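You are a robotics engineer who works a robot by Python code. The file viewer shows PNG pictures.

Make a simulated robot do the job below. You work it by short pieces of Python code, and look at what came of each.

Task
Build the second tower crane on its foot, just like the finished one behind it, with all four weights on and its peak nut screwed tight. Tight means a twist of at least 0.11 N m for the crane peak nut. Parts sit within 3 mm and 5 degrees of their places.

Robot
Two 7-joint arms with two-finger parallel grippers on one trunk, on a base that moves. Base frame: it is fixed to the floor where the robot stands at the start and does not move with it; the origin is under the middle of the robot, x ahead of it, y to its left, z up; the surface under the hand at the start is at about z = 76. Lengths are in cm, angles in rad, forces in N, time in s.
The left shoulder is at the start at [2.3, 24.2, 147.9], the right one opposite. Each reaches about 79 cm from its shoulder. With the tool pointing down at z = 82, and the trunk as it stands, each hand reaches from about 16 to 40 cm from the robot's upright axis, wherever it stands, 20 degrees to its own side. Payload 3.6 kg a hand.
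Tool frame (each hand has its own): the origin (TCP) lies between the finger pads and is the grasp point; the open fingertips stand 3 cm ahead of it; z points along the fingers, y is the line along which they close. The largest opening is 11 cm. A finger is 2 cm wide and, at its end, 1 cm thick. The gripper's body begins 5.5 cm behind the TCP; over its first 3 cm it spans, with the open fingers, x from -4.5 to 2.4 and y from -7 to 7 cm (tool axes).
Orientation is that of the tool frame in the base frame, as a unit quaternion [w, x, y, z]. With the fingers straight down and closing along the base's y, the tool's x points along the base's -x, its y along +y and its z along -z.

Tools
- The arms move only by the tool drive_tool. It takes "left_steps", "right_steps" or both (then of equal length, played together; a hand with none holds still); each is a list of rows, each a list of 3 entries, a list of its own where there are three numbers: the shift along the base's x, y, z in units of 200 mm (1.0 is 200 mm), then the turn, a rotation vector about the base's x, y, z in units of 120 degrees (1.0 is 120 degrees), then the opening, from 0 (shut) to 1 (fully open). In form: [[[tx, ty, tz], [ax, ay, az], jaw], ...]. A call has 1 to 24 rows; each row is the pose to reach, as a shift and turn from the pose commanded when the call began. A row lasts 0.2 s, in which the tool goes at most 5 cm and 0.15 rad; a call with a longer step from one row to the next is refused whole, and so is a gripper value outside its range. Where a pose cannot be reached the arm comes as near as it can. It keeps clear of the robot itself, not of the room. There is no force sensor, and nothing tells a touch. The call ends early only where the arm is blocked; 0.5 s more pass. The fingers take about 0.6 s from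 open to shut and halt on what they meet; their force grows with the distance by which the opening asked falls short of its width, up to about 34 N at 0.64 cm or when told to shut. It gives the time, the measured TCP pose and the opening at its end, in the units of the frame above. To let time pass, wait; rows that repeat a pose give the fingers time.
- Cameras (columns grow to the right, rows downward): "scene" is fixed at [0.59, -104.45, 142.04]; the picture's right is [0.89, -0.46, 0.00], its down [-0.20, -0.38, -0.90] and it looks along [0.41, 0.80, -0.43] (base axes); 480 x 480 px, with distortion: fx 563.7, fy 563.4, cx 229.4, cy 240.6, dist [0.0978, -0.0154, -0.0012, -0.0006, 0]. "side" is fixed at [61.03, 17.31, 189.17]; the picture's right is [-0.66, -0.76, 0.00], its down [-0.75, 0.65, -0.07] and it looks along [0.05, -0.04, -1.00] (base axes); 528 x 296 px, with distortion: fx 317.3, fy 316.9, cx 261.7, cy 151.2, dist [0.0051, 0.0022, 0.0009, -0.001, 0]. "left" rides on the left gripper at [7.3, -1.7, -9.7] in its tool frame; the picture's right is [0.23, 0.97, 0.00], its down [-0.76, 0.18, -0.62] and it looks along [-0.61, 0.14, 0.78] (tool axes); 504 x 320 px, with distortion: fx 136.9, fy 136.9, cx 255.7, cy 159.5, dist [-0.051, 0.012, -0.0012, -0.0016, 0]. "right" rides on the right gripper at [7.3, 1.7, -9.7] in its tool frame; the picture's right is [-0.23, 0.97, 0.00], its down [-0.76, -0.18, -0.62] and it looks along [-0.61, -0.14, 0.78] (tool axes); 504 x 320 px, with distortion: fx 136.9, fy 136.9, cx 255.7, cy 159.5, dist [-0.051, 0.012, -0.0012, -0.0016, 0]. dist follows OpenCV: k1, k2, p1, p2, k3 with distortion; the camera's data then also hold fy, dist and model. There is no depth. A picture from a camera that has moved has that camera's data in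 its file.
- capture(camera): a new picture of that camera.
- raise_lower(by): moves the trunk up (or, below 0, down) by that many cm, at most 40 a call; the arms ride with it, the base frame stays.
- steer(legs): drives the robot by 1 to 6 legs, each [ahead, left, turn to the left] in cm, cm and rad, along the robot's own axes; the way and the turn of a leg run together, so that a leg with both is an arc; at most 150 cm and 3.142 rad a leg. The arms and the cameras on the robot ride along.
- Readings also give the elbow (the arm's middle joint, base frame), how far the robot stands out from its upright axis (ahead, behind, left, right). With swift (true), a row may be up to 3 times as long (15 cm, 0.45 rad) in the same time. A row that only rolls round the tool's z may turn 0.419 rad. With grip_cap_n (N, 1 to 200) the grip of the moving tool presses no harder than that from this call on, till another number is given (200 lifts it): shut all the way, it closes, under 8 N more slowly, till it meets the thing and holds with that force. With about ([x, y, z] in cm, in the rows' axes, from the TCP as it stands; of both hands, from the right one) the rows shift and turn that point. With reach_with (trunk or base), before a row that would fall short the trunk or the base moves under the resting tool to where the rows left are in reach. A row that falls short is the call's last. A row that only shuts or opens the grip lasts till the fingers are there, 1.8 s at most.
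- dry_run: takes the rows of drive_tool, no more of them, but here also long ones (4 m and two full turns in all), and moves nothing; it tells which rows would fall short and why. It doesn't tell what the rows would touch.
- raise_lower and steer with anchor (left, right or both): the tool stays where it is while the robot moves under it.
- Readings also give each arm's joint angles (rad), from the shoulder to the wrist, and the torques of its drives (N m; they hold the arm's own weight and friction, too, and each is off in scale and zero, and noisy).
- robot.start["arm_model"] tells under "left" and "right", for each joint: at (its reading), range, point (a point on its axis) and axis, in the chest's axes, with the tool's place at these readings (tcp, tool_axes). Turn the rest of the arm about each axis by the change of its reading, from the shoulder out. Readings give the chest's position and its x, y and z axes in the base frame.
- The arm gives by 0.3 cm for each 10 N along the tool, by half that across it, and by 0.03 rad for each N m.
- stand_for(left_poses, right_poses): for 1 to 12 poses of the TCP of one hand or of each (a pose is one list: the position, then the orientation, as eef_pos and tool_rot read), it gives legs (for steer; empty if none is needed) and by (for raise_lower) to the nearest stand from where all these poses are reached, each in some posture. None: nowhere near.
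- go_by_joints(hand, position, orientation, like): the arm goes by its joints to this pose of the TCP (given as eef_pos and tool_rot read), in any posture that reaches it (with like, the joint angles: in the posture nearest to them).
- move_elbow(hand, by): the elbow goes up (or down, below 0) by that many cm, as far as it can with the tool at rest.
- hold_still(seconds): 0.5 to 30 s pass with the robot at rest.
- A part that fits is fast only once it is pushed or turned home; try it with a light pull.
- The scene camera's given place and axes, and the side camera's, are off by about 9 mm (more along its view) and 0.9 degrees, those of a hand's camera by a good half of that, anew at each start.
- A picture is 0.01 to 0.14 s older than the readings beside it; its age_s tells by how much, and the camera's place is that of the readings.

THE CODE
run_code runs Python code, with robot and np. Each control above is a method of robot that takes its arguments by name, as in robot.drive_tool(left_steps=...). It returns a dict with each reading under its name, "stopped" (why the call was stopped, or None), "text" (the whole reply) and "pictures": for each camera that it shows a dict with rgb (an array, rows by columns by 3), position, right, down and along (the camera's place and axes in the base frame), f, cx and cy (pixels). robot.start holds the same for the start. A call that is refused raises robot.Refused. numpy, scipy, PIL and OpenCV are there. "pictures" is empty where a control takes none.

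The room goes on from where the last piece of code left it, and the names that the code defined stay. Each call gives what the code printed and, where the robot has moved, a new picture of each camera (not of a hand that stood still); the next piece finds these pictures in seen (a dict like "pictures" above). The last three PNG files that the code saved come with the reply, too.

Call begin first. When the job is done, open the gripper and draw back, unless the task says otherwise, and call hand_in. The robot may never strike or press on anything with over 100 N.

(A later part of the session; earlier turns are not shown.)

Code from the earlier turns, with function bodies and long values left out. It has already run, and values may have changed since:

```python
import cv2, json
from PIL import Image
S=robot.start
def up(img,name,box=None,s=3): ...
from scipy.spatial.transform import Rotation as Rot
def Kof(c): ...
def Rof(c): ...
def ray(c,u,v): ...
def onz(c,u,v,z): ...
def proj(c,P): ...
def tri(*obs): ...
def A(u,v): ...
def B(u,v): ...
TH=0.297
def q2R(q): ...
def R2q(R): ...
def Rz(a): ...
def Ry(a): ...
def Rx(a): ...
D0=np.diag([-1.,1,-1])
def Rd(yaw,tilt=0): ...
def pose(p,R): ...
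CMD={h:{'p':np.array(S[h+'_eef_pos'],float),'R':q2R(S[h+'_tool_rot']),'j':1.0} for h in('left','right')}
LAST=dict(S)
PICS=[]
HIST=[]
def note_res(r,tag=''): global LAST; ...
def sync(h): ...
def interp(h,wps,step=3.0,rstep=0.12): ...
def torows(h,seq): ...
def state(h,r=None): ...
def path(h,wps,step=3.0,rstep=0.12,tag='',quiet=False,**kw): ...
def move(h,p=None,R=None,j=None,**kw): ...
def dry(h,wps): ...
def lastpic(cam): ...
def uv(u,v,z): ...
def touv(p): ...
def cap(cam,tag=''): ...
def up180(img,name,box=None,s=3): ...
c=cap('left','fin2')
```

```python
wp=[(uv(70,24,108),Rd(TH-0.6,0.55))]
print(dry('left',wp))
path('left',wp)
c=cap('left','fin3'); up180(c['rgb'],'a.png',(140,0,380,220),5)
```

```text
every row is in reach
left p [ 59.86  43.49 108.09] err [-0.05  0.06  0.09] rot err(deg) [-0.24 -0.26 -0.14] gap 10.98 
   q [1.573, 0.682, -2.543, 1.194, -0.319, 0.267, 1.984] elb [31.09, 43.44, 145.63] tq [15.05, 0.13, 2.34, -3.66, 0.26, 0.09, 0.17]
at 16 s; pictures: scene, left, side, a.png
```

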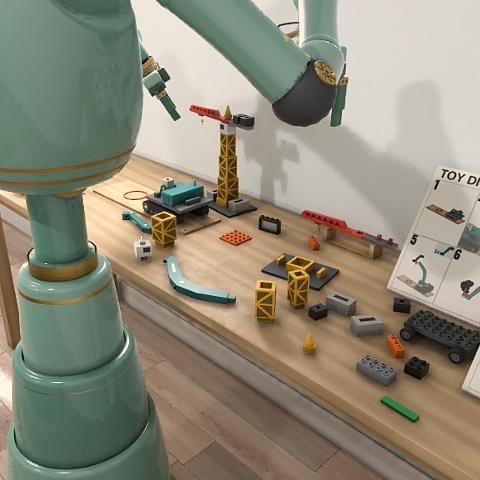

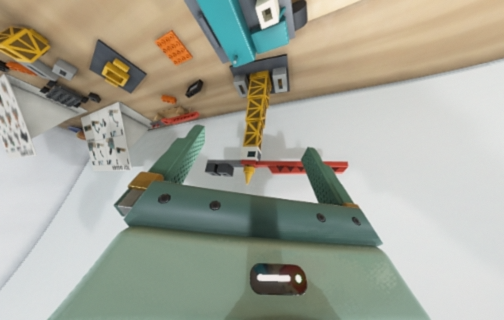

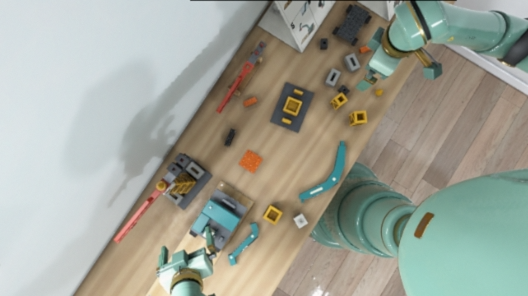

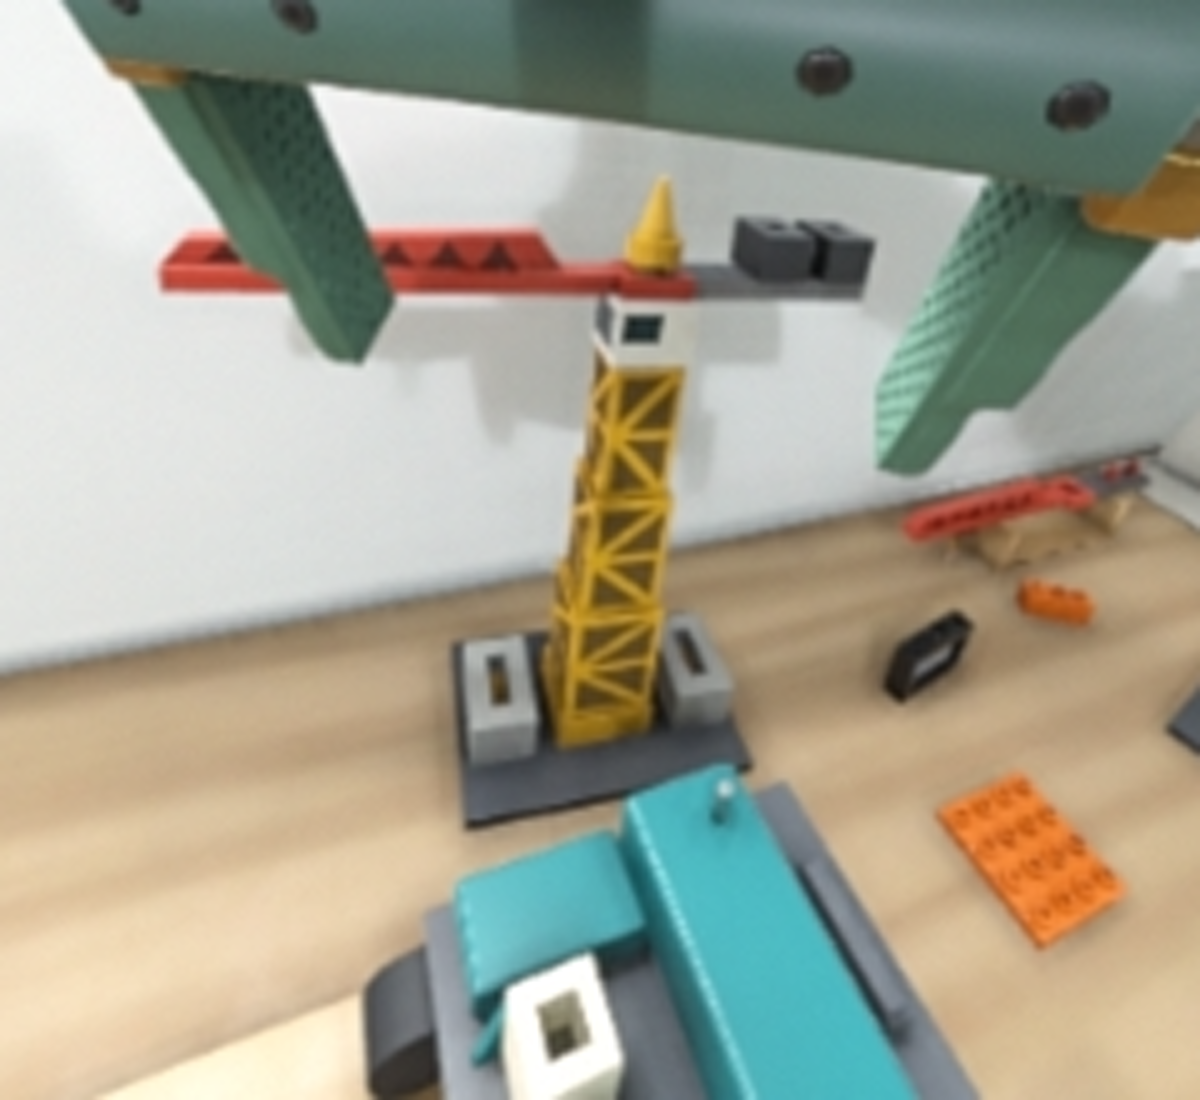

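```python
wp=[(uv(52,24,108),Rd(TH,0.3))]
print(dry('left',wp)); path('left',wp)
wp=[(uv(58,-30,103),Rd(TH,0.1))]
print(dry('right',wp)); path('right',wp)
r=note_res(robot.raise_lower(by=-26,anchor='both')); print(r['text'])
state('left'); state('right')
```

```text
left hand would fall short: row 1 (row 1: joint 5, 7 at its end (1 is at the shoulder); short by 4.5 cm and 0.157 rad; another posture of the arm reaches the last pose; with reach_with the robot looks for a place from which the rows are in reach)
left p [ 47.05  39.73 108.03] err [4.35 1.56 0.03] rot err(deg) [-0.19 -3.78 -9.  ] gap 10.98 
   q [0.155, 0.826, -0.384, 1.836, -2.854, 1.501, 3.019] elb [11.56, 41.49, 126.68] tq [8.02, 7.59, 3.46, 2.9, 0.13, 0.01, 0.09]
every row is in reach
right p [ 64.01 -11.76 102.93] err [-0.23 -0.05 -0.07] rot err(deg) [-0.04  0.04 -0.21] gap 11.0 
   q [0.246, -0.044, -0.089, 1.553, 2.396, 2.093, 2.52] elb [35.54, -23.0, 118.36] tq [6.98, -1.78, -1.23, 8.53, -0.22, -0.06, 0.12]
time_s: 24.6
left_eef_pos: [47.05, 39.67, 108.12]
left_tool_rot: [0.18, -0.07, 0.981, 0.004]
left_finger_gap: 10.98
left_joint angles: [0.506, 1.096, -0.258, 2.208, -2.691, 2.054, 2.998]
left_joint torques: [7.55, 7.88, 3.93, 0.45, -0.04, -0.12, 0.14]
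left_elbow: [14.95, 47.89, 114.98]
right_eef_pos: [64.21, -11.54, 103.02]
right_tool_rot: [0.053, -0.146, 0.988, 0.007]
right_finger_gap: 11.0
right_joint angles: [0.794, 0.564, -0.661, 2.025, 2.758, 2.857, 2.768]
right_joint torques: [8.08, 1.53, 6.35, 3.98, -0.18, -0.06, 0.06]
right_elbow: [52.1, -35.87, 108.21]
right hand out of reach, approached as far as the arm can: row 1
trunk travel left (down, up): [-38.8, 37.5]
robot x, y, heading: [17.41, -5.3, 0.296]
stands out: [46.9, 32.4, 59.4, 46.8]
chest position: [19.93, -4.29, 127.65]
chest axes: [[0.9535, 0.2907, -0.0802], [-0.2916, 0.9565, 0.0], [0.0767, 0.0234, 0.9968]]
left p [ 47.05  39.67 108.12] err [4.35 1.5  0.12] rot err(deg) [-0.21 -3.67 -9.  ] gap 10.98 
   q [0.506, 1.096, -0.258, 2.208, -2.691, 2.054, 2.998] elb [14.95, 47.89, 114.98] tq [7.55, 7.88, 3.93, 0.45, -0.04, -0.12, 0.14]
right p [ 64.21 -11.54 103.02] err [-0.03  0.17  0.02] rot err(deg) [ 0.03 -0.41 -0.21] gap 11.0 
   q [0.794, 0.564, -0.661, 2.025, 2.758, 2.857, 2.768] elb [52.1, -35.87, 108.21] tq [8.08, 1.53, 6.35, 3.98, -0.18, -0.06, 0.06]
at 25 s; pictures: scene, right, left, side
```

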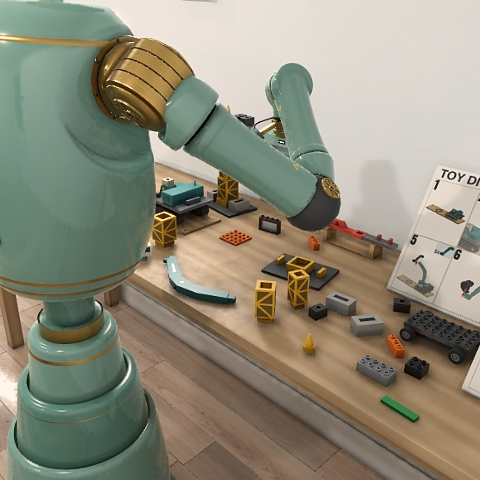

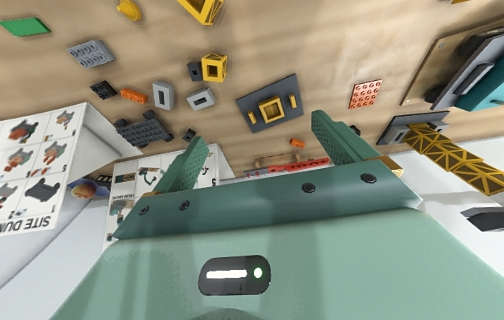

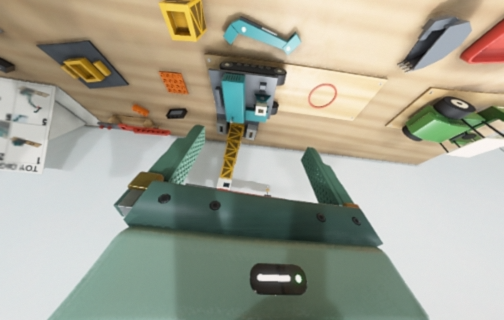

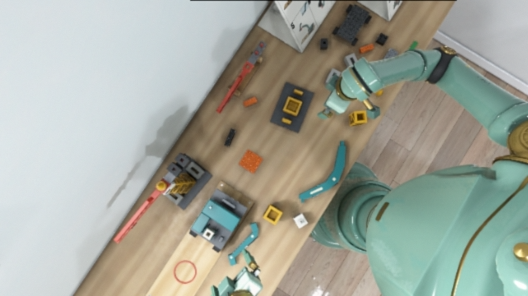

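```python
sync('left')
AM=S['arm_model']
def chest(r=None):
    r=r or LAST
    Rc=np.array(r['chest axes']).T; u_,_,vt=np.linalg.svd(Rc); return np.array(r['chest position'],float),u_@vt
def fk(h,q,ch=None):
    m=AM[h]; R=np.eye(3); t=np.zeros(3); pts=[]; axs=[]
    for i in range(7):
        a=np.array(m['axis'][i]); a=a/np.linalg.norm(a); p=np.array(m['point'][i])
        pts.append(R@p+t); axs.append(R@a)
        Ri=Rot.from_rotvec(a*(q[i]-m['at'][i])).as_matrix()
        t=R@(p-Ri@p)+t; R=R@Ri
    pc,Rc=ch or chest()
    return Rc@(R@np.array(m['tcp'])+t)+pc, Rc@R@np.array(m['tool_axes']).T, np.array(pts)@Rc.T+pc, np.array(axs)@Rc.T
for H in HIST:
    for h in('left','right'):
        p,R,pts,_=fk(h,H[h+'_joint angles'],chest(H))
        print(h,p-np.array(H[h+'_eef_pos']),np.degrees(Rot.from_matrix(R@q2R(H[h+'_tool_rot']).T).as_rotvec()),pts[3]-H[h+'_elbow'])
from scipy.optimize import least_squares
def ik(h,p,R,q0,ch=None,elbz=None,wq=0.02):
    rg=np.array(AM[h]['range']); ch=ch or chest()
    def f(q):
        pp,RR,pts,_=fk(h,q,ch)
        e=[pp-p,20*Rot.from_matrix(RR@R.T).as_rotvec(),wq*(q-q0)]
        if elbz is not None: e.append([0.1*(pts[3][2]-elbz)])
        return np.concatenate(e)
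    s=least_squares(f,np.clip(q0,rg[:,0]+.02,rg[:,1]-.02),bounds=(rg[:,0]+.01,rg[:,1]-.01))
    return s.x,np.linalg.norm(s.fun[:6]),fk(h,s.x,ch)[2][3]
def okdry(h,wps):
    t=dry(h,wps)
    if 'every row is in reach' not in t: print('DRY:',t); return False
    return True
def go(h,wps,**kw):
    if not okdry(h,wps): raise RuntimeError('not in reach')
    return path(h,wps,**kw)
```

```text
left [-0.02  0.01 -0.04] [ 0.01  0.08 -0.09] [ 0.04 -0.04 -0.  ]
right [ 0.12 -0.   -0.01] [-0.01 -0.06  0.03] [ 0.16 -0.18  0.19]
left [-0.01 -0.21  0.13] [-0.11 -0.14 -0.07] [0.02 0.2  0.01]
right [ 0.15 -0.08  0.03] [-0.11 -0.06 -0.03] [ 0.17 -0.23  0.2 ]
left [-0.03 -0.17  0.12] [-0.05 -0.12 -0.15] [0.03 0.21 0.  ]
right [-0.07 -0.07  0.02] [ 0.01 -0.03  0.04] [ 0.16 -0.13  0.03]
left [0.01 0.01 0.09] [ 0.01 -0.09  0.13] [ 0.05  0.02 -0.02]
right [-0.1  -0.06 -0.09] [-0.21 -0.08 -0.02] [-0.02 -0.42  0.04]
left [-0.13 -0.05  0.06] [ 0.05 -0.14  0.07] [-0.09 -0.12 -0.24]
right [-0.11 -0.07 -0.1 ] [-0.1  -0.07 -0.02] [-0.04 -0.41  0.05]
left [-0.16  0.09  0.02] [-0.01  0.06 -0.15] [ 0.02 -0.05  0.24]
right [-0.12  0.02 -0.  ] [-0.1  -0.08 -0.02] [-0.07 -0.32  0.15]
left [ 0.25 -0.07 -0.03] [ 0.11 -0.03 -0.04] [ 0.12  0.09 -0.08]
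right [ 0.1  -0.02 -0.14] [-0.17 -0.15 -0.1 ] [ 0.34 -0.13 -0.04]
left [-0.01  0.01  0.15] [0.05 0.04 0.08] [-0.09  0.02 -0.01]
right [-0.09 -0.01  0.  ] [ 0.01 -0.01 -0.03] [-0.29 -0.29  0.12]
left [-0.03  0.09  0.13] [ 0.03 -0.23  0.01] [-0.08 -0.01 -0.05]
right [0.02 0.07 0.11] [-0.03 -0.04  0.07] [ 0.1  -0.15  0.05]
left [-0.01  0.02  0.18] [-0.01 -0.1   0.02] [0.15 0.27 0.11]
right [-0.16 -0.13  0.17] [-0.03  0.12 -0.03] [-0.07  0.25  0.17]
at 25 s; pictures: none, as the robot has not moved
```

```python
rng=np.random.default_rng(0)
def sols(h,p,R,elbz,n=30,ch=None):
    rg=np.array(AM[h]['range']); out=[]
    for i in range(n):
        q0=rg[:,0]+(rg[:,1]-rg[:,0])*rng.random(7)
        q,e,el=ik(h,p,R,q0,ch,elbz,wq=0.001)
        if e<0.05 and not any(np.abs(q-o[0]).max()<0.15 for o in out): out.append((q,el))
    return out
for P in [uv(66,-26,85),uv(50,-40,82),uv(50,8,85),uv(66,-26,110)]:
    print(touv(P))
    for q,el in sols('right',P,Rd(0.476),120,20): print('  ',q,touv(el))
```

```text
[ 66. -26.  85.]
   [ 1.44  0.37 -2.06  1.22 -1.89  1.15 -2.73] [ 48.83 -42.94 120.  ]
   [ 1.44  0.37 -2.05  1.22  1.88 -1.15  1.03] [ 48.83 -42.94 120.  ]
[ 50. -40.  82.]
   [ 1.34  0.96 -2.1   1.86  1.37 -1.05  1.22] [ 38.12 -58.32 120.  ]
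[50.  8. 85.]
[ 66. -26. 110.]
   [ 1.34  0.48 -1.05  1.55 -2.84  2.48  2.93] [ 47.54 -46.4  120.  ]
   [ 1.34  0.48 -1.05  1.55  2.24 -2.48  1.73] [ 47.54 -46.4  120.  ]
at 25 s; pictures: none, as the robot has not moved
```

```python
def gbj(h,p,R,like=None):
    kw={} if like is None else {'like':[float(x) for x in like]}
    r=robot.go_by_joints(hand=h,position=[float(x) for x in p],orientation=R2q(R),**kw)
    CMD[h]['p']=np.array(p,float); CMD[h]['R']=R.copy(); note_res(r); state(h); return r
P=uv(66,-27,99); R=Rd(0.476)
q,e,el=ik('right',P,R,np.array([1.44,.37,-2.05,1.22,1.88,-1.5,1.03]),elbz=122); print(q,e,touv(el))
r=gbj('right',P,R,q); print(r['text'])
c=cap('right','cal')
```

```text
[ 1.45  0.57 -1.58  1.51  1.95 -1.74  1.3 ] 2.143225151569245e-05 [ 47.01 -48.47 122.  ]
right p [71.14 -6.61 99.08] err [ 0.13 -0.11  0.08] rot err(deg) [-0.14  0.08  0.02] gap 11.0 
   q [1.463, 0.569, -1.583, 1.51, 1.957, -1.744, 1.307] elb [59.37, -32.53, 121.88] tq [10.91, 0.81, 8.5, 1.53, -0.16, 0.06, 0.09]
time_s: 30.0
left_eef_pos: [47.04, 39.74, 108.0]
left_tool_rot: [0.18, -0.071, 0.981, 0.004]
left_finger_gap: 10.98
left_joint angles: [0.504, 1.098, -0.255, 2.21, -2.69, 2.054, 2.997]
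left_joint torques: [8.07, 8.06, 4.0, 0.66, 0.02, 0.0, 0.14]
left_elbow: [15.02, 48.0, 114.91]
right_eef_pos: [71.14, -6.61, 99.08]
right_tool_rot: [-0.001, -0.236, 0.972, -0.001]
right_finger_gap: 11.0
right_joint angles: [1.463, 0.569, -1.583, 1.51, 1.957, -1.744, 1.307]
right_joint torques: [10.91, 0.81, 8.5, 1.53, -0.16, 0.06, 0.09]
right_elbow: [59.37, -32.53, 121.88]
trunk travel left (down, up): [-38.8, 37.5]
robot x, y, heading: [17.41, -5.3, 0.296]
stands out: [56.7, 32.4, 59.5, 45.1]
chest position: [19.91, -4.33, 127.3]
chest axes: [[0.9534, 0.2906, -0.0809], [-0.2916, 0.9565, -0.0002], [0.0773, 0.0238, 0.9967]]
at 30 s; pictures: scene, right, side
```

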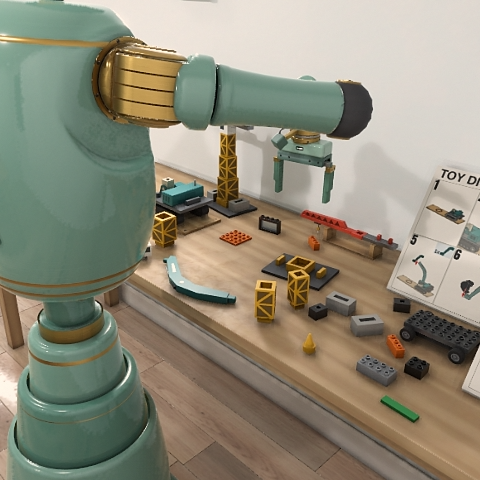

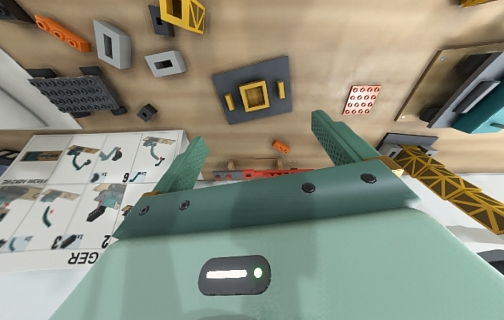

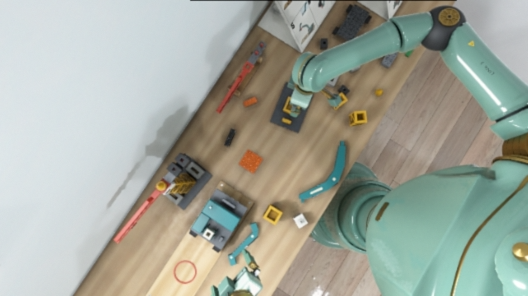

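```python
FY=0.476; FC=np.array([71.1,-5.6,0])
CAL=[PICS[-1]]
def at(p,z): return np.array([p[0],p[1],z])
views=[(0,0,91,0),(0,0,85,0),(-2,2,86,0.8),(0,0,85,1.57),(0,0,91,1.57),(0,0,86,2.4),(0,0,85,3.14),(0,0,91,3.14),(0,0,91,1.0),(0,1,87,-0.7),(0,1,86,-1.4),(0,0,92,-1.4),(-4,4,90,0),(3,-1,88,0)]
for dx,dy,z,a in views:
    go('right',[(FC+[dx,dy,z],Rd(FY+a))],rstep=0.14,quiet=True)
    CAL.append(cap('right','cal'))
    print(LAST['right_eef_pos']-CMD['right']['p'],CAL[-1]['position']-(CMD['right']['p']+CMD['right']['R']@[7.3,1.7,-9.7]),LAST['right_joint angles'],LAST['chest position'])
up(CAL[2]['rgb'],'a.png',(130,0,380,200),5)
up(CAL[4]['rgb'],'b.png',(130,0,380,200),5)
up(CAL[7]['rgb'],'c.png',(130,0,380,200),5)
```

```text
[-0.14 -0.01 -0.03] [0.13 0.08 0.  ] [1.307, 0.489, -1.588, 1.358, 1.784, -1.597, 1.199] [19.91, -4.33, 127.3]
[ 0.07 -0.13  0.06] [0.1  0.11 0.11] [1.199, 0.426, -1.587, 1.208, 1.676, -1.478, 1.087] [19.9, -4.34, 127.3]
[ 0.04 -0.05  0.06] [ 0.05 -0.08  0.03] [1.192, 0.41, -1.566, 1.288, 1.656, -1.538, 0.401] [19.91, -4.34, 127.3]
[ 0.02 -0.05  0.01] [ 0.03 -0.18 -0.11] [1.169, 0.429, -1.536, 1.211, 1.651, -1.499, -0.487] [19.9, -4.36, 127.28]
[0.04 0.   0.07] [0.08 0.03 0.  ] [1.271, 0.489, -1.527, 1.36, 1.759, -1.642, -0.365] [19.9, -4.32, 127.28]
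[ 0.04 -0.08 -0.07] [-0.01  0.01 -0.05] [1.154, 0.44, -1.482, 1.248, 1.635, -1.56, -1.279] [19.9, -4.35, 127.28]
[ 0.05 -0.01 -0.05] [ 0.1  -0.08 -0.06] [1.14, 0.424, -1.482, 1.21, 1.625, -1.543, -2.046] [19.89, -4.36, 127.33]
[-0.05  0.08  0.09] [-0.02 -0.08 -0.05] [1.232, 0.489, -1.47, 1.363, 1.737, -1.681, -1.923] [19.88, -4.34, 127.33]
[0.09 0.02 0.  ] [-0.03 -0.03  0.04] [1.311, 0.492, -1.597, 1.363, 1.778, -1.583, 0.199] [19.96, -4.47, 127.54]
[ 0.09 -0.15 -0.16] [ 0.1  -0.04 -0.04] [1.302, 0.414, -1.709, 1.23, 1.763, -1.433, 1.81] [19.96, -4.47, 127.56]
[-0.06 -0.05  0.02] [ 0.05 -0.18 -0.06] [1.321, 0.403, -1.775, 1.222, 1.77, -1.37, 2.496] [19.93, -4.38, 127.44]
[ 0.06 -0.1  -0.08] [ 0.04 -0.08  0.02] [1.435, 0.492, -1.761, 1.386, 1.859, -1.484, 2.585] [19.95, -4.35, 127.43]
[ 0.01 -0.05 -0.05] [0.09 0.   0.01] [1.337, 0.407, -1.693, 1.421, 1.766, -1.539, 1.335] [20.08, -4.28, 127.45]
[ 0.05 -0.01  0.1 ] [ 0.18 -0.12  0.07] [1.288, 0.433, -1.623, 1.147, 1.784, -1.492, 1.009] [20.09, -4.3, 127.45]
at 53 s; pictures: scene, right, side, a.png, b.png, c.png
```

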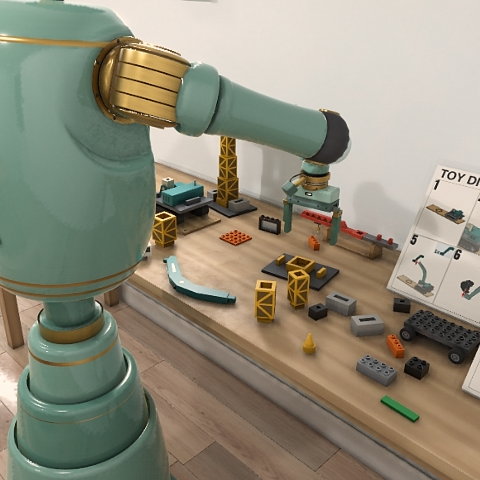

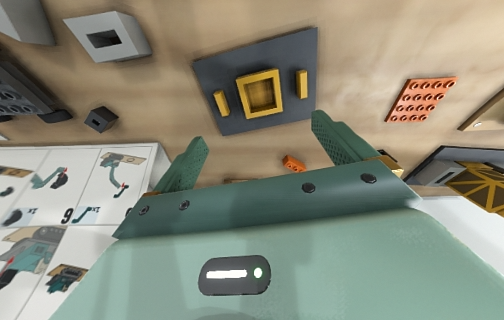

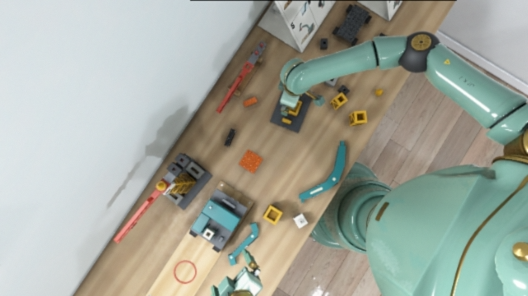

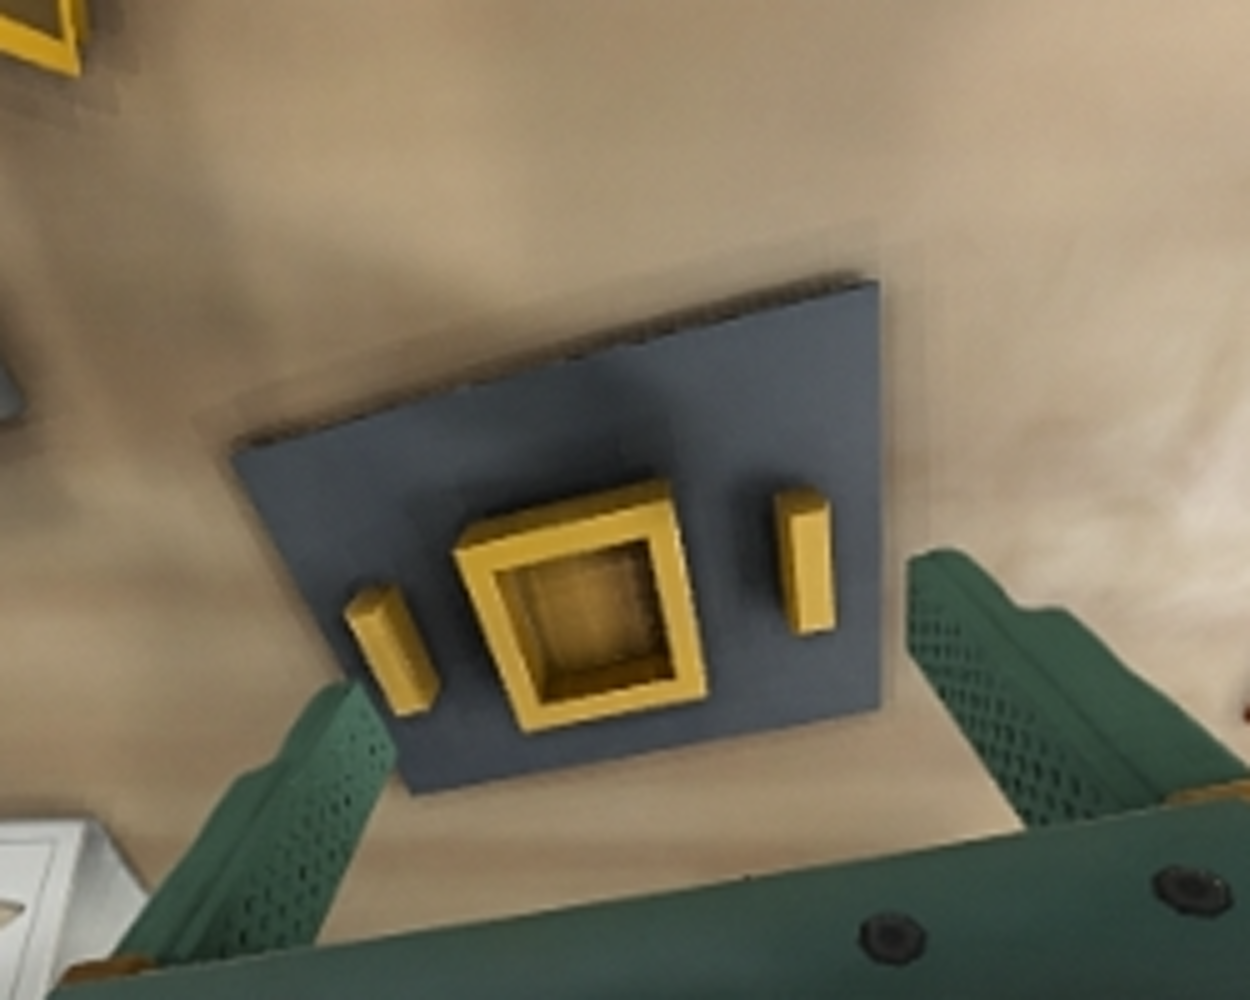

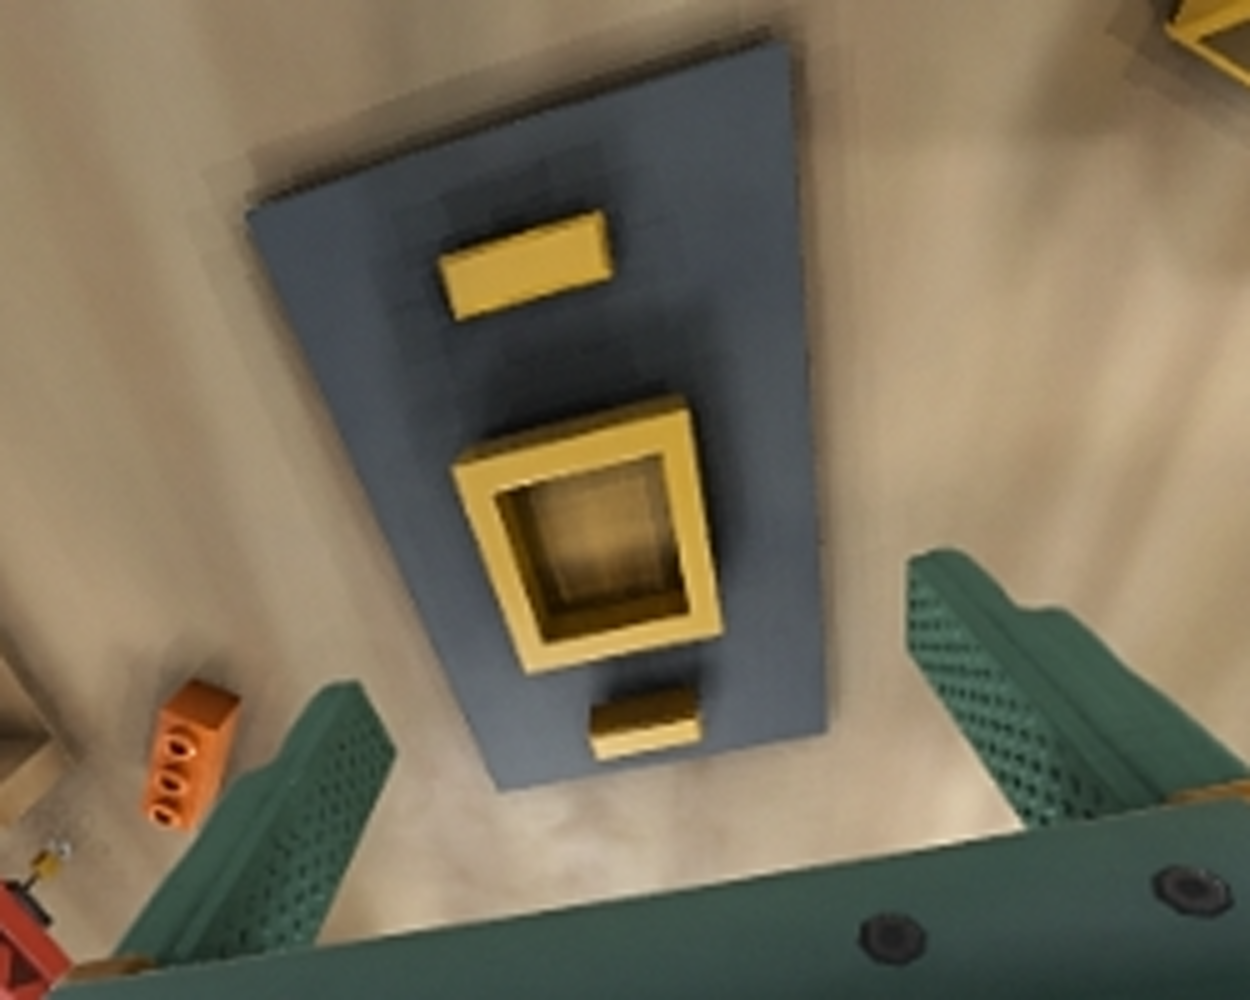

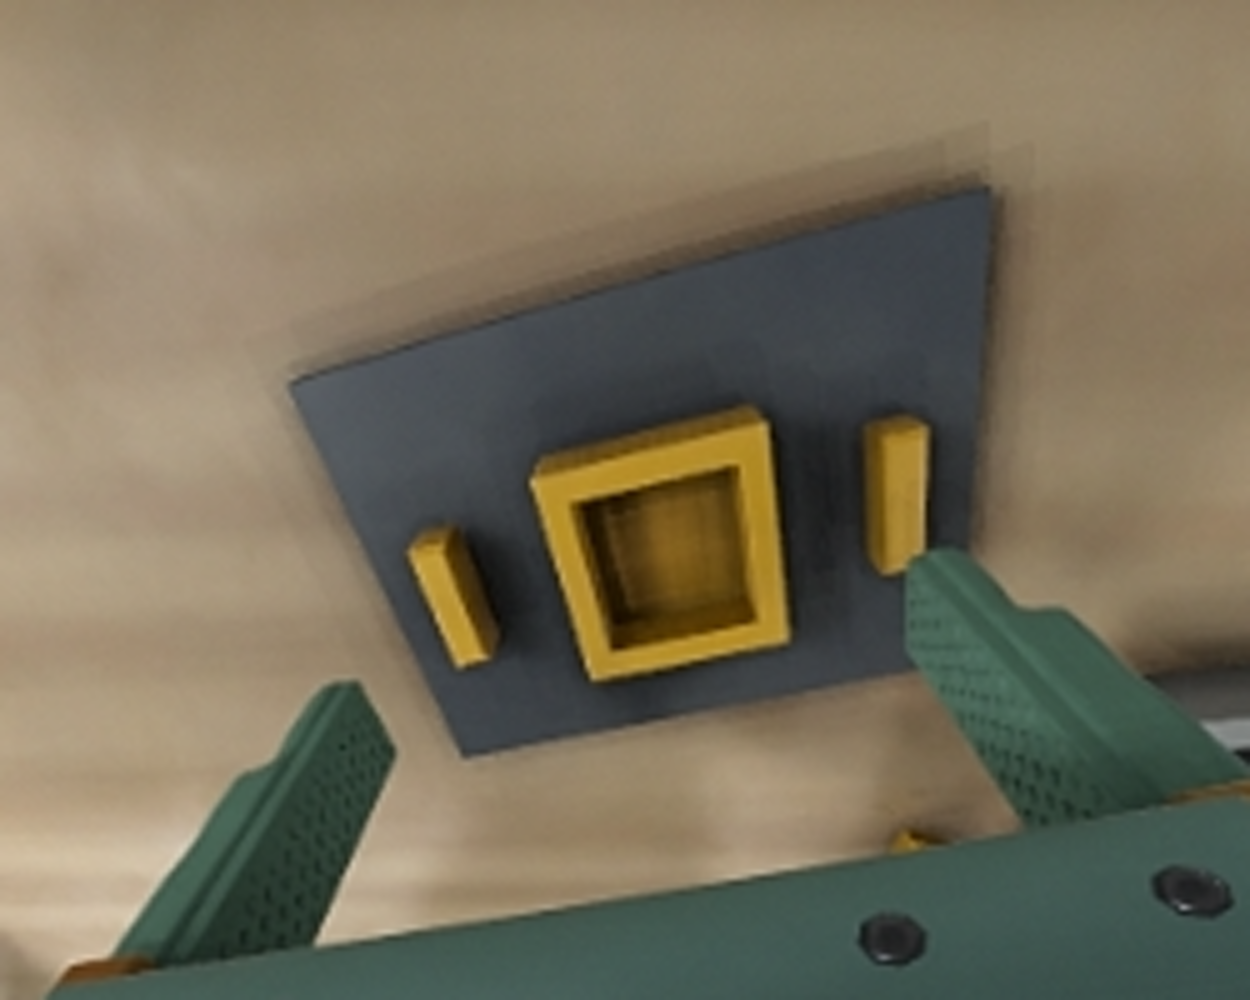

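```python
from scipy.ndimage import map_coordinates, gaussian_filter
def orth(M):
    u_,_,vt=np.linalg.svd(M); return u_@vt
NOM={}
for h,off in(('right',[7.3,1.7,-9.7]),('left',[7.3,-1.7,-9.7])):
    cs=[c for c in PICS if c['cam']==h and c['tag']!='start']
    NOM[h]=(np.array(off),orth(np.mean([c['cR'].T@Rof(c) for c in cs],0)))
    print(NOM[h][1],np.mean([c['cR'].T@(c['position']-c['cp']) for c in cs],0))
MNT={'right':np.zeros(6),'left':np.zeros(6),'scene':np.zeros(6),'side':np.zeros(6)}
def cam(c,m=None,dp=None):
    h=c['cam']; m=MNT[h] if m is None else m; d=dict(c)
    if h in NOM:
        tp,tR=c['cp'],c['cR']
        if dp is not None: tp=tp+dp[:3]; tR=Rot.from_rotvec(dp[3:]).as_matrix()@tR
        d['position']=tp+tR@(NOM[h][0]+m[:3]); Rm=tR@Rot.from_rotvec(m[3:6]).as_matrix()@NOM[h][1]
    else:
        d['position']=np.array(c['position'])+m[:3]; Rm=Rot.from_rotvec(m[3:6]).as_matrix()@orth(Rof(c))
    d['right'],d['down'],d['along']=Rm.T
    return d
def px(u,v,box,s): return box[0]+(u+.5)/s-.5, box[1]+(v+.5)/s-.5
o0=[(-1,-1),(-1,1),(1,1),(1,-1)]; o1=[(1,-1),(-1,-1),(-1,1),(1,1)]; o2=[(1,1),(1,-1),(-1,-1),(-1,1)]
obs=[(2,o0,[(455,552),(674,499),(708,696),(524,731)],[(493,571),(650,538),(675,679),(540,703)],[(234,457),(880,283),(881,707),(411,795)]),
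(4,o1,[(452,466),(691,408),(723,634),(526,673)],[(494,494),(665,453),(689,614),(543,643)],[(249,214),(790,40),(827,732),(497,791)]),
(7,o2,[(531,479),(769,420),(790,640),(593,681)],[(572,505),(739,464),(756,622),(612,649)],[(291,384),(992,186),None,(462,757)])]
def f(x):
    m=x[:6]; X,Y,yaw,zp,zs,a,b,so,si=x[6:]; e=[]
    for i,o,ou,inn,pl in obs:
        c=cam(CAL[i],m)
        for k in range(4):
            for P,w in(([o[k][0]*so,o[k][1]*so,zs],ou[k]),([o[k][0]*si,o[k][1]*si,zs],inn[k]),([o[k][0]*a,o[k][1]*b,zp],pl[k])):
                if w is None: continue
                e+=list(proj(c,Rz(yaw)@P+[X,Y,0])[0]-px(*w,(130,0),5))
    return np.r_[e,m[:3]/0.5*0.3,m[3:]/0.01*0.3]
s=least_squares(f,np.r_[np.zeros(6),71.1,-5.6,FY,77,79,5.3,7.7,2.5,1.8]); print(s.x.round(4).tolist(),np.std(s.fun))
X0=s.x.copy()
```

```text
[[-0.23 -0.76 -0.61]
 [ 0.97 -0.18 -0.14]
 [ 0.   -0.62  0.78]] [ 7.26  1.68 -9.7 ]
[[ 0.23 -0.76 -0.61]
 [ 0.97  0.18  0.14]
 [ 0.   -0.63  0.78]] [ 7.24 -1.69 -9.84]
[0.0023, -0.01, -0.0, 0.0024, -0.0171, 0.0, 72.209, -6.4609, 0.4674, 74.608, 76.9622, 6.1006, 8.6795, 2.8931, 2.0875] 0.39103928417761274
at 53 s; pictures: none, as the robot has not moved
```

```python
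def gmask(c):
    m=np.zeros(c['rgb'].shape[:2],np.uint8)
    if 'mask' in c: return c['mask']
    if c['cam']=='right':
        pl=[[(0,320),(110,238),(138,196),(150,190),(176,152),(194,134),(204,134),(212,150),(196,186),(333,163),(308,128),(309,108),(324,107),(346,118),(382,153),(397,158),(424,200),(504,290),(504,320)]]
        cv2.fillPoly(m,[np.array(p) for p in pl],1)
    if c['cam']=='left':
        pl=[[(40,320),(112,208),(138,170),(150,168),(176,137),(194,122),(207,123),(208,140),(186,181),(316,199),(299,160),(305,145),(318,146),(334,165),(360,203),(385,242),(450,320)]]
        cv2.fillPoly(m,[np.array(p) for p in pl],1)
    return m
def findedges(c,cm,edges,rad,spacing=3.0,thr=4.0,usemask=True):
    img=c.get('f32')
    if img is None: img=c['f32']=gaussian_filter(c['rgb'].astype(np.float32),(0.5,0.5,0))
    H,W=img.shape[:2]; mk=gmask(c) if usemask else np.zeros((H,W),np.uint8); out=[]
    ts=np.arange(-rad-0.75,rad+0.76,0.25)
    for ei,(P,Q) in enumerate(edges):
        if min((P-cm['position'])@cm['along'],(Q-cm['position'])@cm['along'])<1: continue
        ab=proj(cm,[P,Q]); L=np.linalg.norm(ab[1]-ab[0])
        if L<2.5 or L>600: continue
        n=max(1,int((L-2)/spacing)); mg=min(0.45,1.5/L)
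        ss=np.linspace(mg,1-mg,n) if n>1 else np.array([.5])
        pts=P+ss[:,None]*(Q-P); a=proj(cm,pts); b=proj(cm,pts+1e-3*(Q-P)); t=b-a; t/=np.linalg.norm(t,axis=1)[:,None]; nn=np.c_[-t[:,1],t[:,0]]
        for s_,a_,t_,n_ in zip(ss,a,t,nn):
            if not(rad+2<a_[0]<W-rad-3 and rad+2<a_[1]<H-rad-3) or mk[int(round(a_[1])),int(round(a_[0]))]: continue
            pr=0
            for k in(-1,0,1):
                xy=a_+ts[:,None]*n_+k*0.8*t_
                pr=pr+np.stack([map_coordinates(img[:,:,ch],[xy[:,1],xy[:,0]],order=1) for ch in range(3)],1)/3
            g=np.linalg.norm(pr[4:]-pr[:-4],axis=1); tt=ts[2:-2]
            k=np.argmax(g*np.exp(-0.5*(tt/(rad*1.2))**2))
            while 0<k<len(g)-1 and (g[k+1]>g[k] or g[k-1]>g[k]): k+=1 if g[k+1]>g[k-1] else -1
            if k==0 or k==len(g)-1 or g[k]<thr: continue
            lo,hi=max(0,k-3),min(len(g),k+4); w=np.maximum(g[lo:hi]-0.7*g[k],0); d=(tt[lo:hi]@w)/w.sum()
            out.append((ei,s_,*(a_+d*n_),*n_,g[k]))
    return np.array(out).reshape(-1,7)
def eres(cm,edges,E):
    if len(E)==0: return np.zeros(0)
    ed=np.array(edges); i=E[:,0].astype(int); P=ed[i,0]+E[:,1:2]*(ed[i,1]-ed[i,0])
    return ((proj(cm,P)-E[:,2:4])*E[:,4:6]).sum(1)
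def rect(T,cx,cy,a,b,z):
    P=[T([cx+sx*a,cy+sy*b,z]) for sx,sy in o0]; return [(P[i],P[(i+1)%4]) for i in range(4)]
def TT(X,Y,yaw,Z=0):
    R=Rz(yaw); t=np.array([X,Y,Z]); return lambda p:R@np.array(p,float)+t
def draw(c,cm,edges,name=None,box=None,s=5,E=None,pad=15,col=(255,0,255),rot=False):
    if box is None:
        a=proj(cm,np.array(edges).reshape(-1,3)); H,W=c['rgb'].shape[:2]
        box=(int(max(0,a[:,0].min()-pad)),int(max(0,a[:,1].min()-pad)),int(min(W,a[:,0].max()+pad)),int(min(H,a[:,1].max()+pad)))
    im=cv2.resize(c['rgb'][box[1]:box[3],box[0]:box[2]],None,fx=s,fy=s,interpolation=cv2.INTER_CUBIC)
    for P,Q in edges:
        a=proj(cm,P+np.linspace(0,1,8)[:,None]*(Q-P)); a=((a-box[:2]+.5)*s-.5)
        cv2.polylines(im,[np.round(a*16).astype(np.int32)],False,col,1,cv2.LINE_AA,4)
    if E is not None:
        for e in E: cv2.circle(im,tuple(np.round((e[2:4]-box[:2]+.5)*s-.5).astype(int).tolist()),1,(0,255,0),-1)
    if rot: im=im[::-1,::-1].copy()
    if name: Image.fromarray(im).save(name)
    return im
def sheet(ims,name,cols=3):
    h=max(i.shape[0] for i in ims); w=max(i.shape[1] for i in ims); rows=-(-len(ims)//cols)
    o=np.zeros((rows*h,cols*w,3),np.uint8)
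    for k,i in enumerate(ims): o[k//cols*h:k//cols*h+i.shape[0],k%cols*w:k%cols*w+i.shape[1]]=i
    Image.fromarray(o).save(name)
def footm(x):
    X,Y,yaw,zp,zs,a,b,so,si=x[:9]; T=TT(X,Y,yaw)
    return rect(T,0,0,a,b,zp)+rect(T,0,0,so,so,zs)+rect(T,0,0,si,si,zs)
best=None
for zp0 in(76,76.4,76.8,77.2,77.6):
    s=least_squares(lambda x:np.r_[f(x),(x[9]-zp0)*100],X0); x=s.x
    sc_=0
    for c in CAL:
        cm=cam(c,x[:6]); ed=footm(x[6:]); E=findedges(c,cm,ed,2.0); r=eres(cm,ed,E); sc_+=(E[:,6]*np.exp(-r**2)).sum()
    print(zp0,sc_,x.round(3).tolist())
    if best is None or sc_>best[0]: best=(sc_,x)
x=best[1]
sheet([draw(c,cam(c,x[:6]),footm(x[6:]),s=3) for c in CAL],'a.png',4)
```

```text
76 110135.78360002718 [-0.432, -0.111, -0.167, 0.003, -0.018, 0.0, 72.142, -6.409, 0.467, 76.0, 78.207, 5.73, 8.151, 2.718, 1.961]
76.4 115816.10400861397 [-0.558, -0.14, -0.215, 0.003, -0.018, 0.0, 72.122, -6.394, 0.467, 76.4, 78.564, 5.623, 8.0, 2.668, 1.925]
76.8 116990.45899922398 [-0.683, -0.169, -0.263, 0.003, -0.018, 0.0, 72.103, -6.379, 0.467, 76.8, 78.922, 5.517, 7.848, 2.617, 1.889]
77.2 112417.60881303716 [-0.809, -0.198, -0.312, 0.003, -0.018, 0.0, 72.084, -6.364, 0.467, 77.2, 79.28, 5.41, 7.697, 2.567, 1.852]
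77.6 102888.52134704732 [-0.935, -0.227, -0.36, 0.003, -0.018, 0.0, 72.064, -6.349, 0.467, 77.6, 79.638, 5.304, 7.545, 2.517, 1.816]
at 53 s; pictures: none, as the robot has not moved
```

```python
x=best[1].copy(); DP=np.zeros((len(CAL),6))
for it,rad in enumerate([2.0,1.5,1.2,1.0]):
    Es=[findedges(c,cam(c,x[:6],DP[i]),footm(x[6:]),rad) for i,c in enumerate(CAL)]
    def g(y):
        xx=y[:15]; dp=y[15:].reshape(-1,6); ed=footm(xx[6:])
        return np.concatenate([eres(cam(c,xx[:6],dp[i]),ed,Es[i])*0.5 for i,c in enumerate(CAL)]+[xx[:3]/0.5*.2,xx[3:6]/0.01*.2,(dp[:,:3]/0.04*.2).ravel(),(dp[:,3:]/0.002*.2).ravel()])
    s=least_squares(g,np.r_[x,DP.ravel()],loss='soft_l1',f_scale=0.25,max_nfev=15,x_scale='jac'); x=s.x[:15]; DP=s.x[15:].reshape(-1,6)
    n=sum(len(E) for E in Es); print(n,x.round(4).tolist(),np.median(np.abs(s.fun[:n]))*2)
print(np.c_[DP[:,:3],DP[:,3:]*57.3])
MNT['right']=x[:6].copy(); FOOT=x[6:].copy()
sheet([draw(c,cam(c),footm(FOOT),s=3,E=Es[i]) for i,c in enumerate(CAL) if i in(1,2,4,7,11,13)],'a.png',3)
```

```text
2650 [-0.6115, -0.106, -0.0076, 0.0008, -0.0202, 0.0069, 72.096, -6.4017, 0.4617, 76.614, 78.604, 5.5818, 7.8778, 2.6403, 1.906] 0.13236315292081816
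2707 [-0.6147, -0.1242, -0.0149, 0.0006, -0.0204, 0.0049, 72.098, -6.3931, 0.4642, 76.6785, 78.6513, 5.5659, 7.8614, 2.6352, 1.9025] 0.12987291633056267
2741 [-0.6339, -0.1324, 0.0064, 0.0002, -0.0199, 0.0051, 72.1002, -6.3904, 0.4644, 76.6821, 78.652, 5.5553, 7.8487, 2.6314, 1.8998] 0.12857211336503976
2750 [-0.6424, -0.1236, 0.0272, 0.0003, -0.0195, 0.0062, 72.1006, -6.3924, 0.4634, 76.6466, 78.6213, 5.557, 7.8503, 2.6322, 1.9005] 0.1289772714202751
[[ 0.01  0.   -0.05  0.05  0.04 -0.03]
 [-0.03 -0.01 -0.04  0.05  0.3  -0.02]
 [-0.03 -0.02  0.07  0.07  0.05 -0.01]
 [-0.06 -0.01  0.05 -0.19 -0.03 -0.01]
 [ 0.04 -0.   -0.02  0.41  0.11  0.1 ]
 [ 0.03  0.   -0.02 -0.05 -0.08 -0.02]
 [-0.04  0.04 -0.04  0.11  0.03 -0.01]
 [ 0.02 -0.05 -0.   -0.06  0.4  -0.22]
 [-0.02  0.02 -0.04  0.08  0.3  -0.03]
 [ 0.02  0.01  0.14 -0.05 -0.02 -0.15]
 [ 0.04 -0.    0.    0.03  0.01  0.06]
 [ 0.   -0.07 -0.04 -0.06  0.05  0.05]
 [ 0.03  0.04  0.02  0.04 -0.05 -0.03]
 [-0.05  0.03  0.05 -0.06 -0.02  0.39]
 [ 0.01 -0.01  0.02  0.08  0.15  0.06]]
at 53 s; pictures: a.png
```

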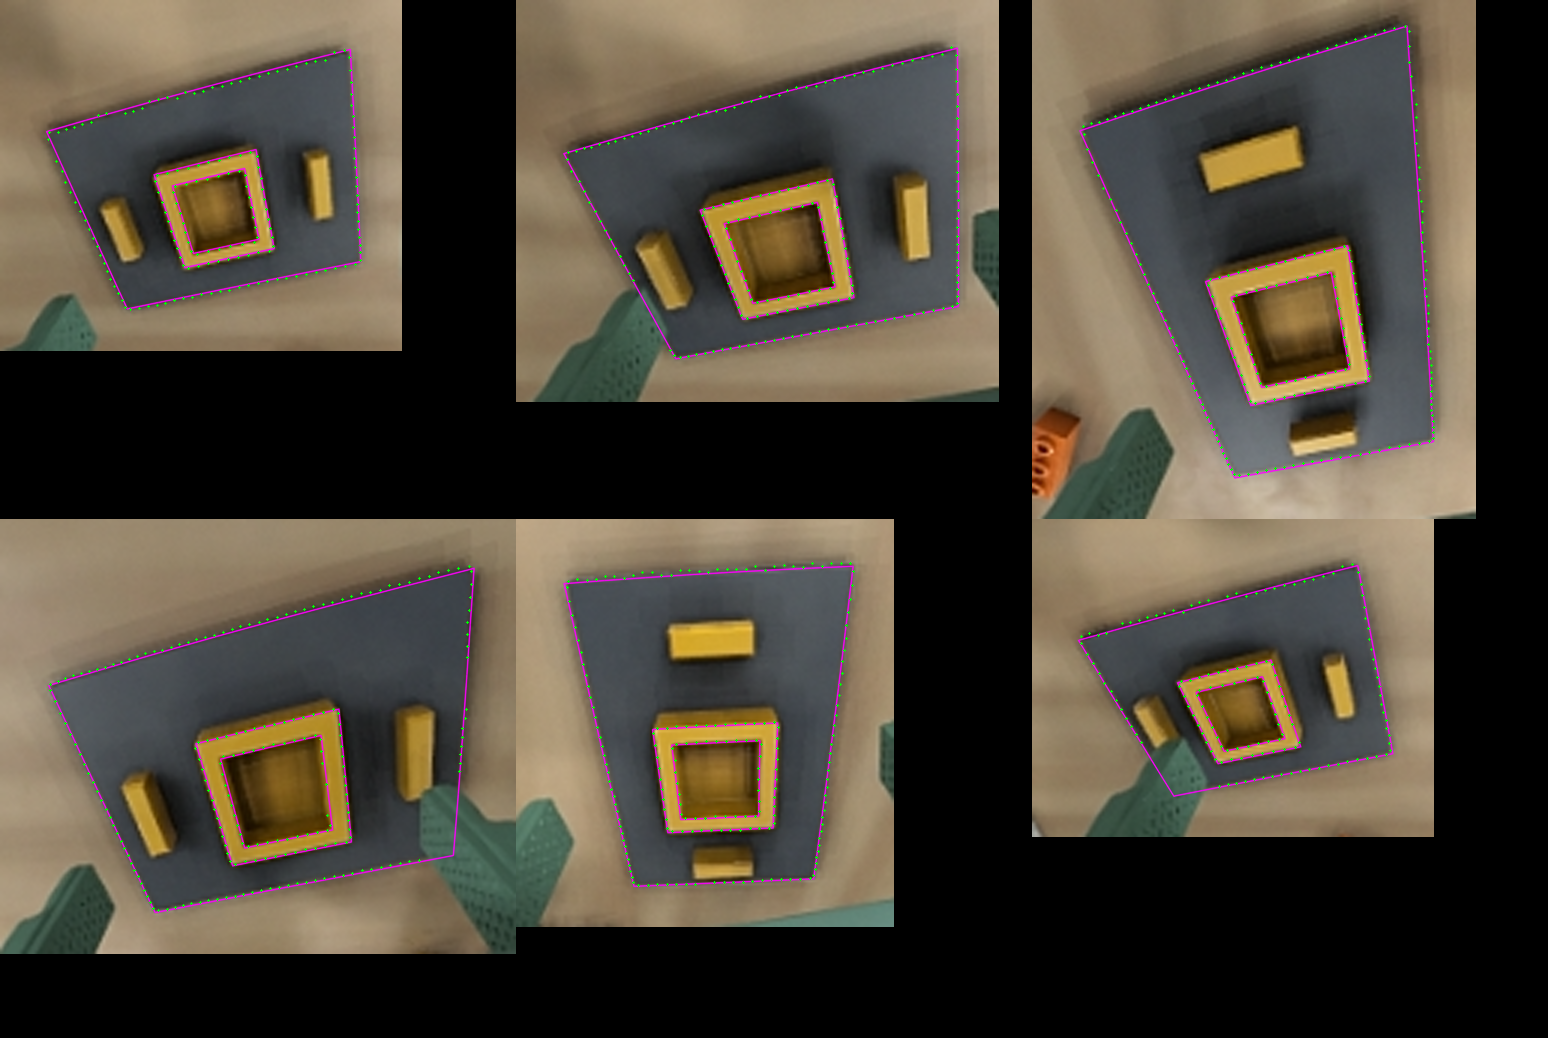

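```python
FC=np.array([FOOT[0],FOOT[1],0]); FY=FOOT[2]
c=cam(CAL[4]); 
for P,w in(([1,5.5,3],(910,562)),([-1,5.5,3],(908,645)),([1,-5.5,3],(360,684)),([-1,-5.5,3],(397,752))):
    print(proj(c,c['cp']+c['cR']@P)[0],px(*w,(130,0),5))
XF=Rz(FY)@[1,0,0]; YF=Rz(FY)@[0,1,0]
views=[(FC-4*XF+[0,0,88],Rd(FY,0.45)),(FC-2*XF+[0,0,86],Rd(FY,0.25)),(FC+2*YF+[0,0,89],Rz(FY)@Rx(-0.4)@D0),(FC-2*YF+[0,0,90],Rz(FY)@Rx(0.4)@D0),(FC-1*XF+[0,0,88],Rd(FY,-0.3)),(FC-3*YF+[0,0,90],Rd(FY+1.57,0.45)),(FC+[0,0,88],Rd(FY))]
for p,R in views:
    if okdry('right',[(p,R)]):
        path('right',[(p,R)],quiet=True); CAL.append(cap('right','cal')); print(LAST['right_eef_pos']-CMD['right']['p'],LAST['right_joint angles'])
```

```text
[309.63 111.21] (311.6, 112.0)
[309.53 129.91] (311.2, 128.6)
[202.34 135.32] (201.6, 136.4)
[210.54 150.33] (209.0, 150.0)
[ 0.08 -0.06  0.05] [1.18, 0.733, -1.691, 1.798, 1.004, -1.211, 1.517]
[ 0.07  0.03 -0.01] [1.227, 0.606, -1.698, 1.543, 1.333, -1.234, 1.293]
[ 0.   -0.13  0.09] [1.361, 0.248, -1.815, 1.204, 1.709, -1.801, 1.48]
[0.05 0.11 0.12] [1.169, 0.614, -1.393, 1.21, 2.026, -1.4, 0.705]
[-0.08  0.07 -0.11] [1.285, 0.297, -1.623, 0.908, 2.089, -1.81, 1.025]
[-0.03 -0.11  0.17] [1.068, 0.609, -1.203, 1.169, 2.016, -1.508, -0.892]
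[0.17 0.02 0.01] [1.23, 0.464, -1.543, 1.253, 1.716, -1.555, 1.117]
at 66 s; pictures: scene, right, side
```

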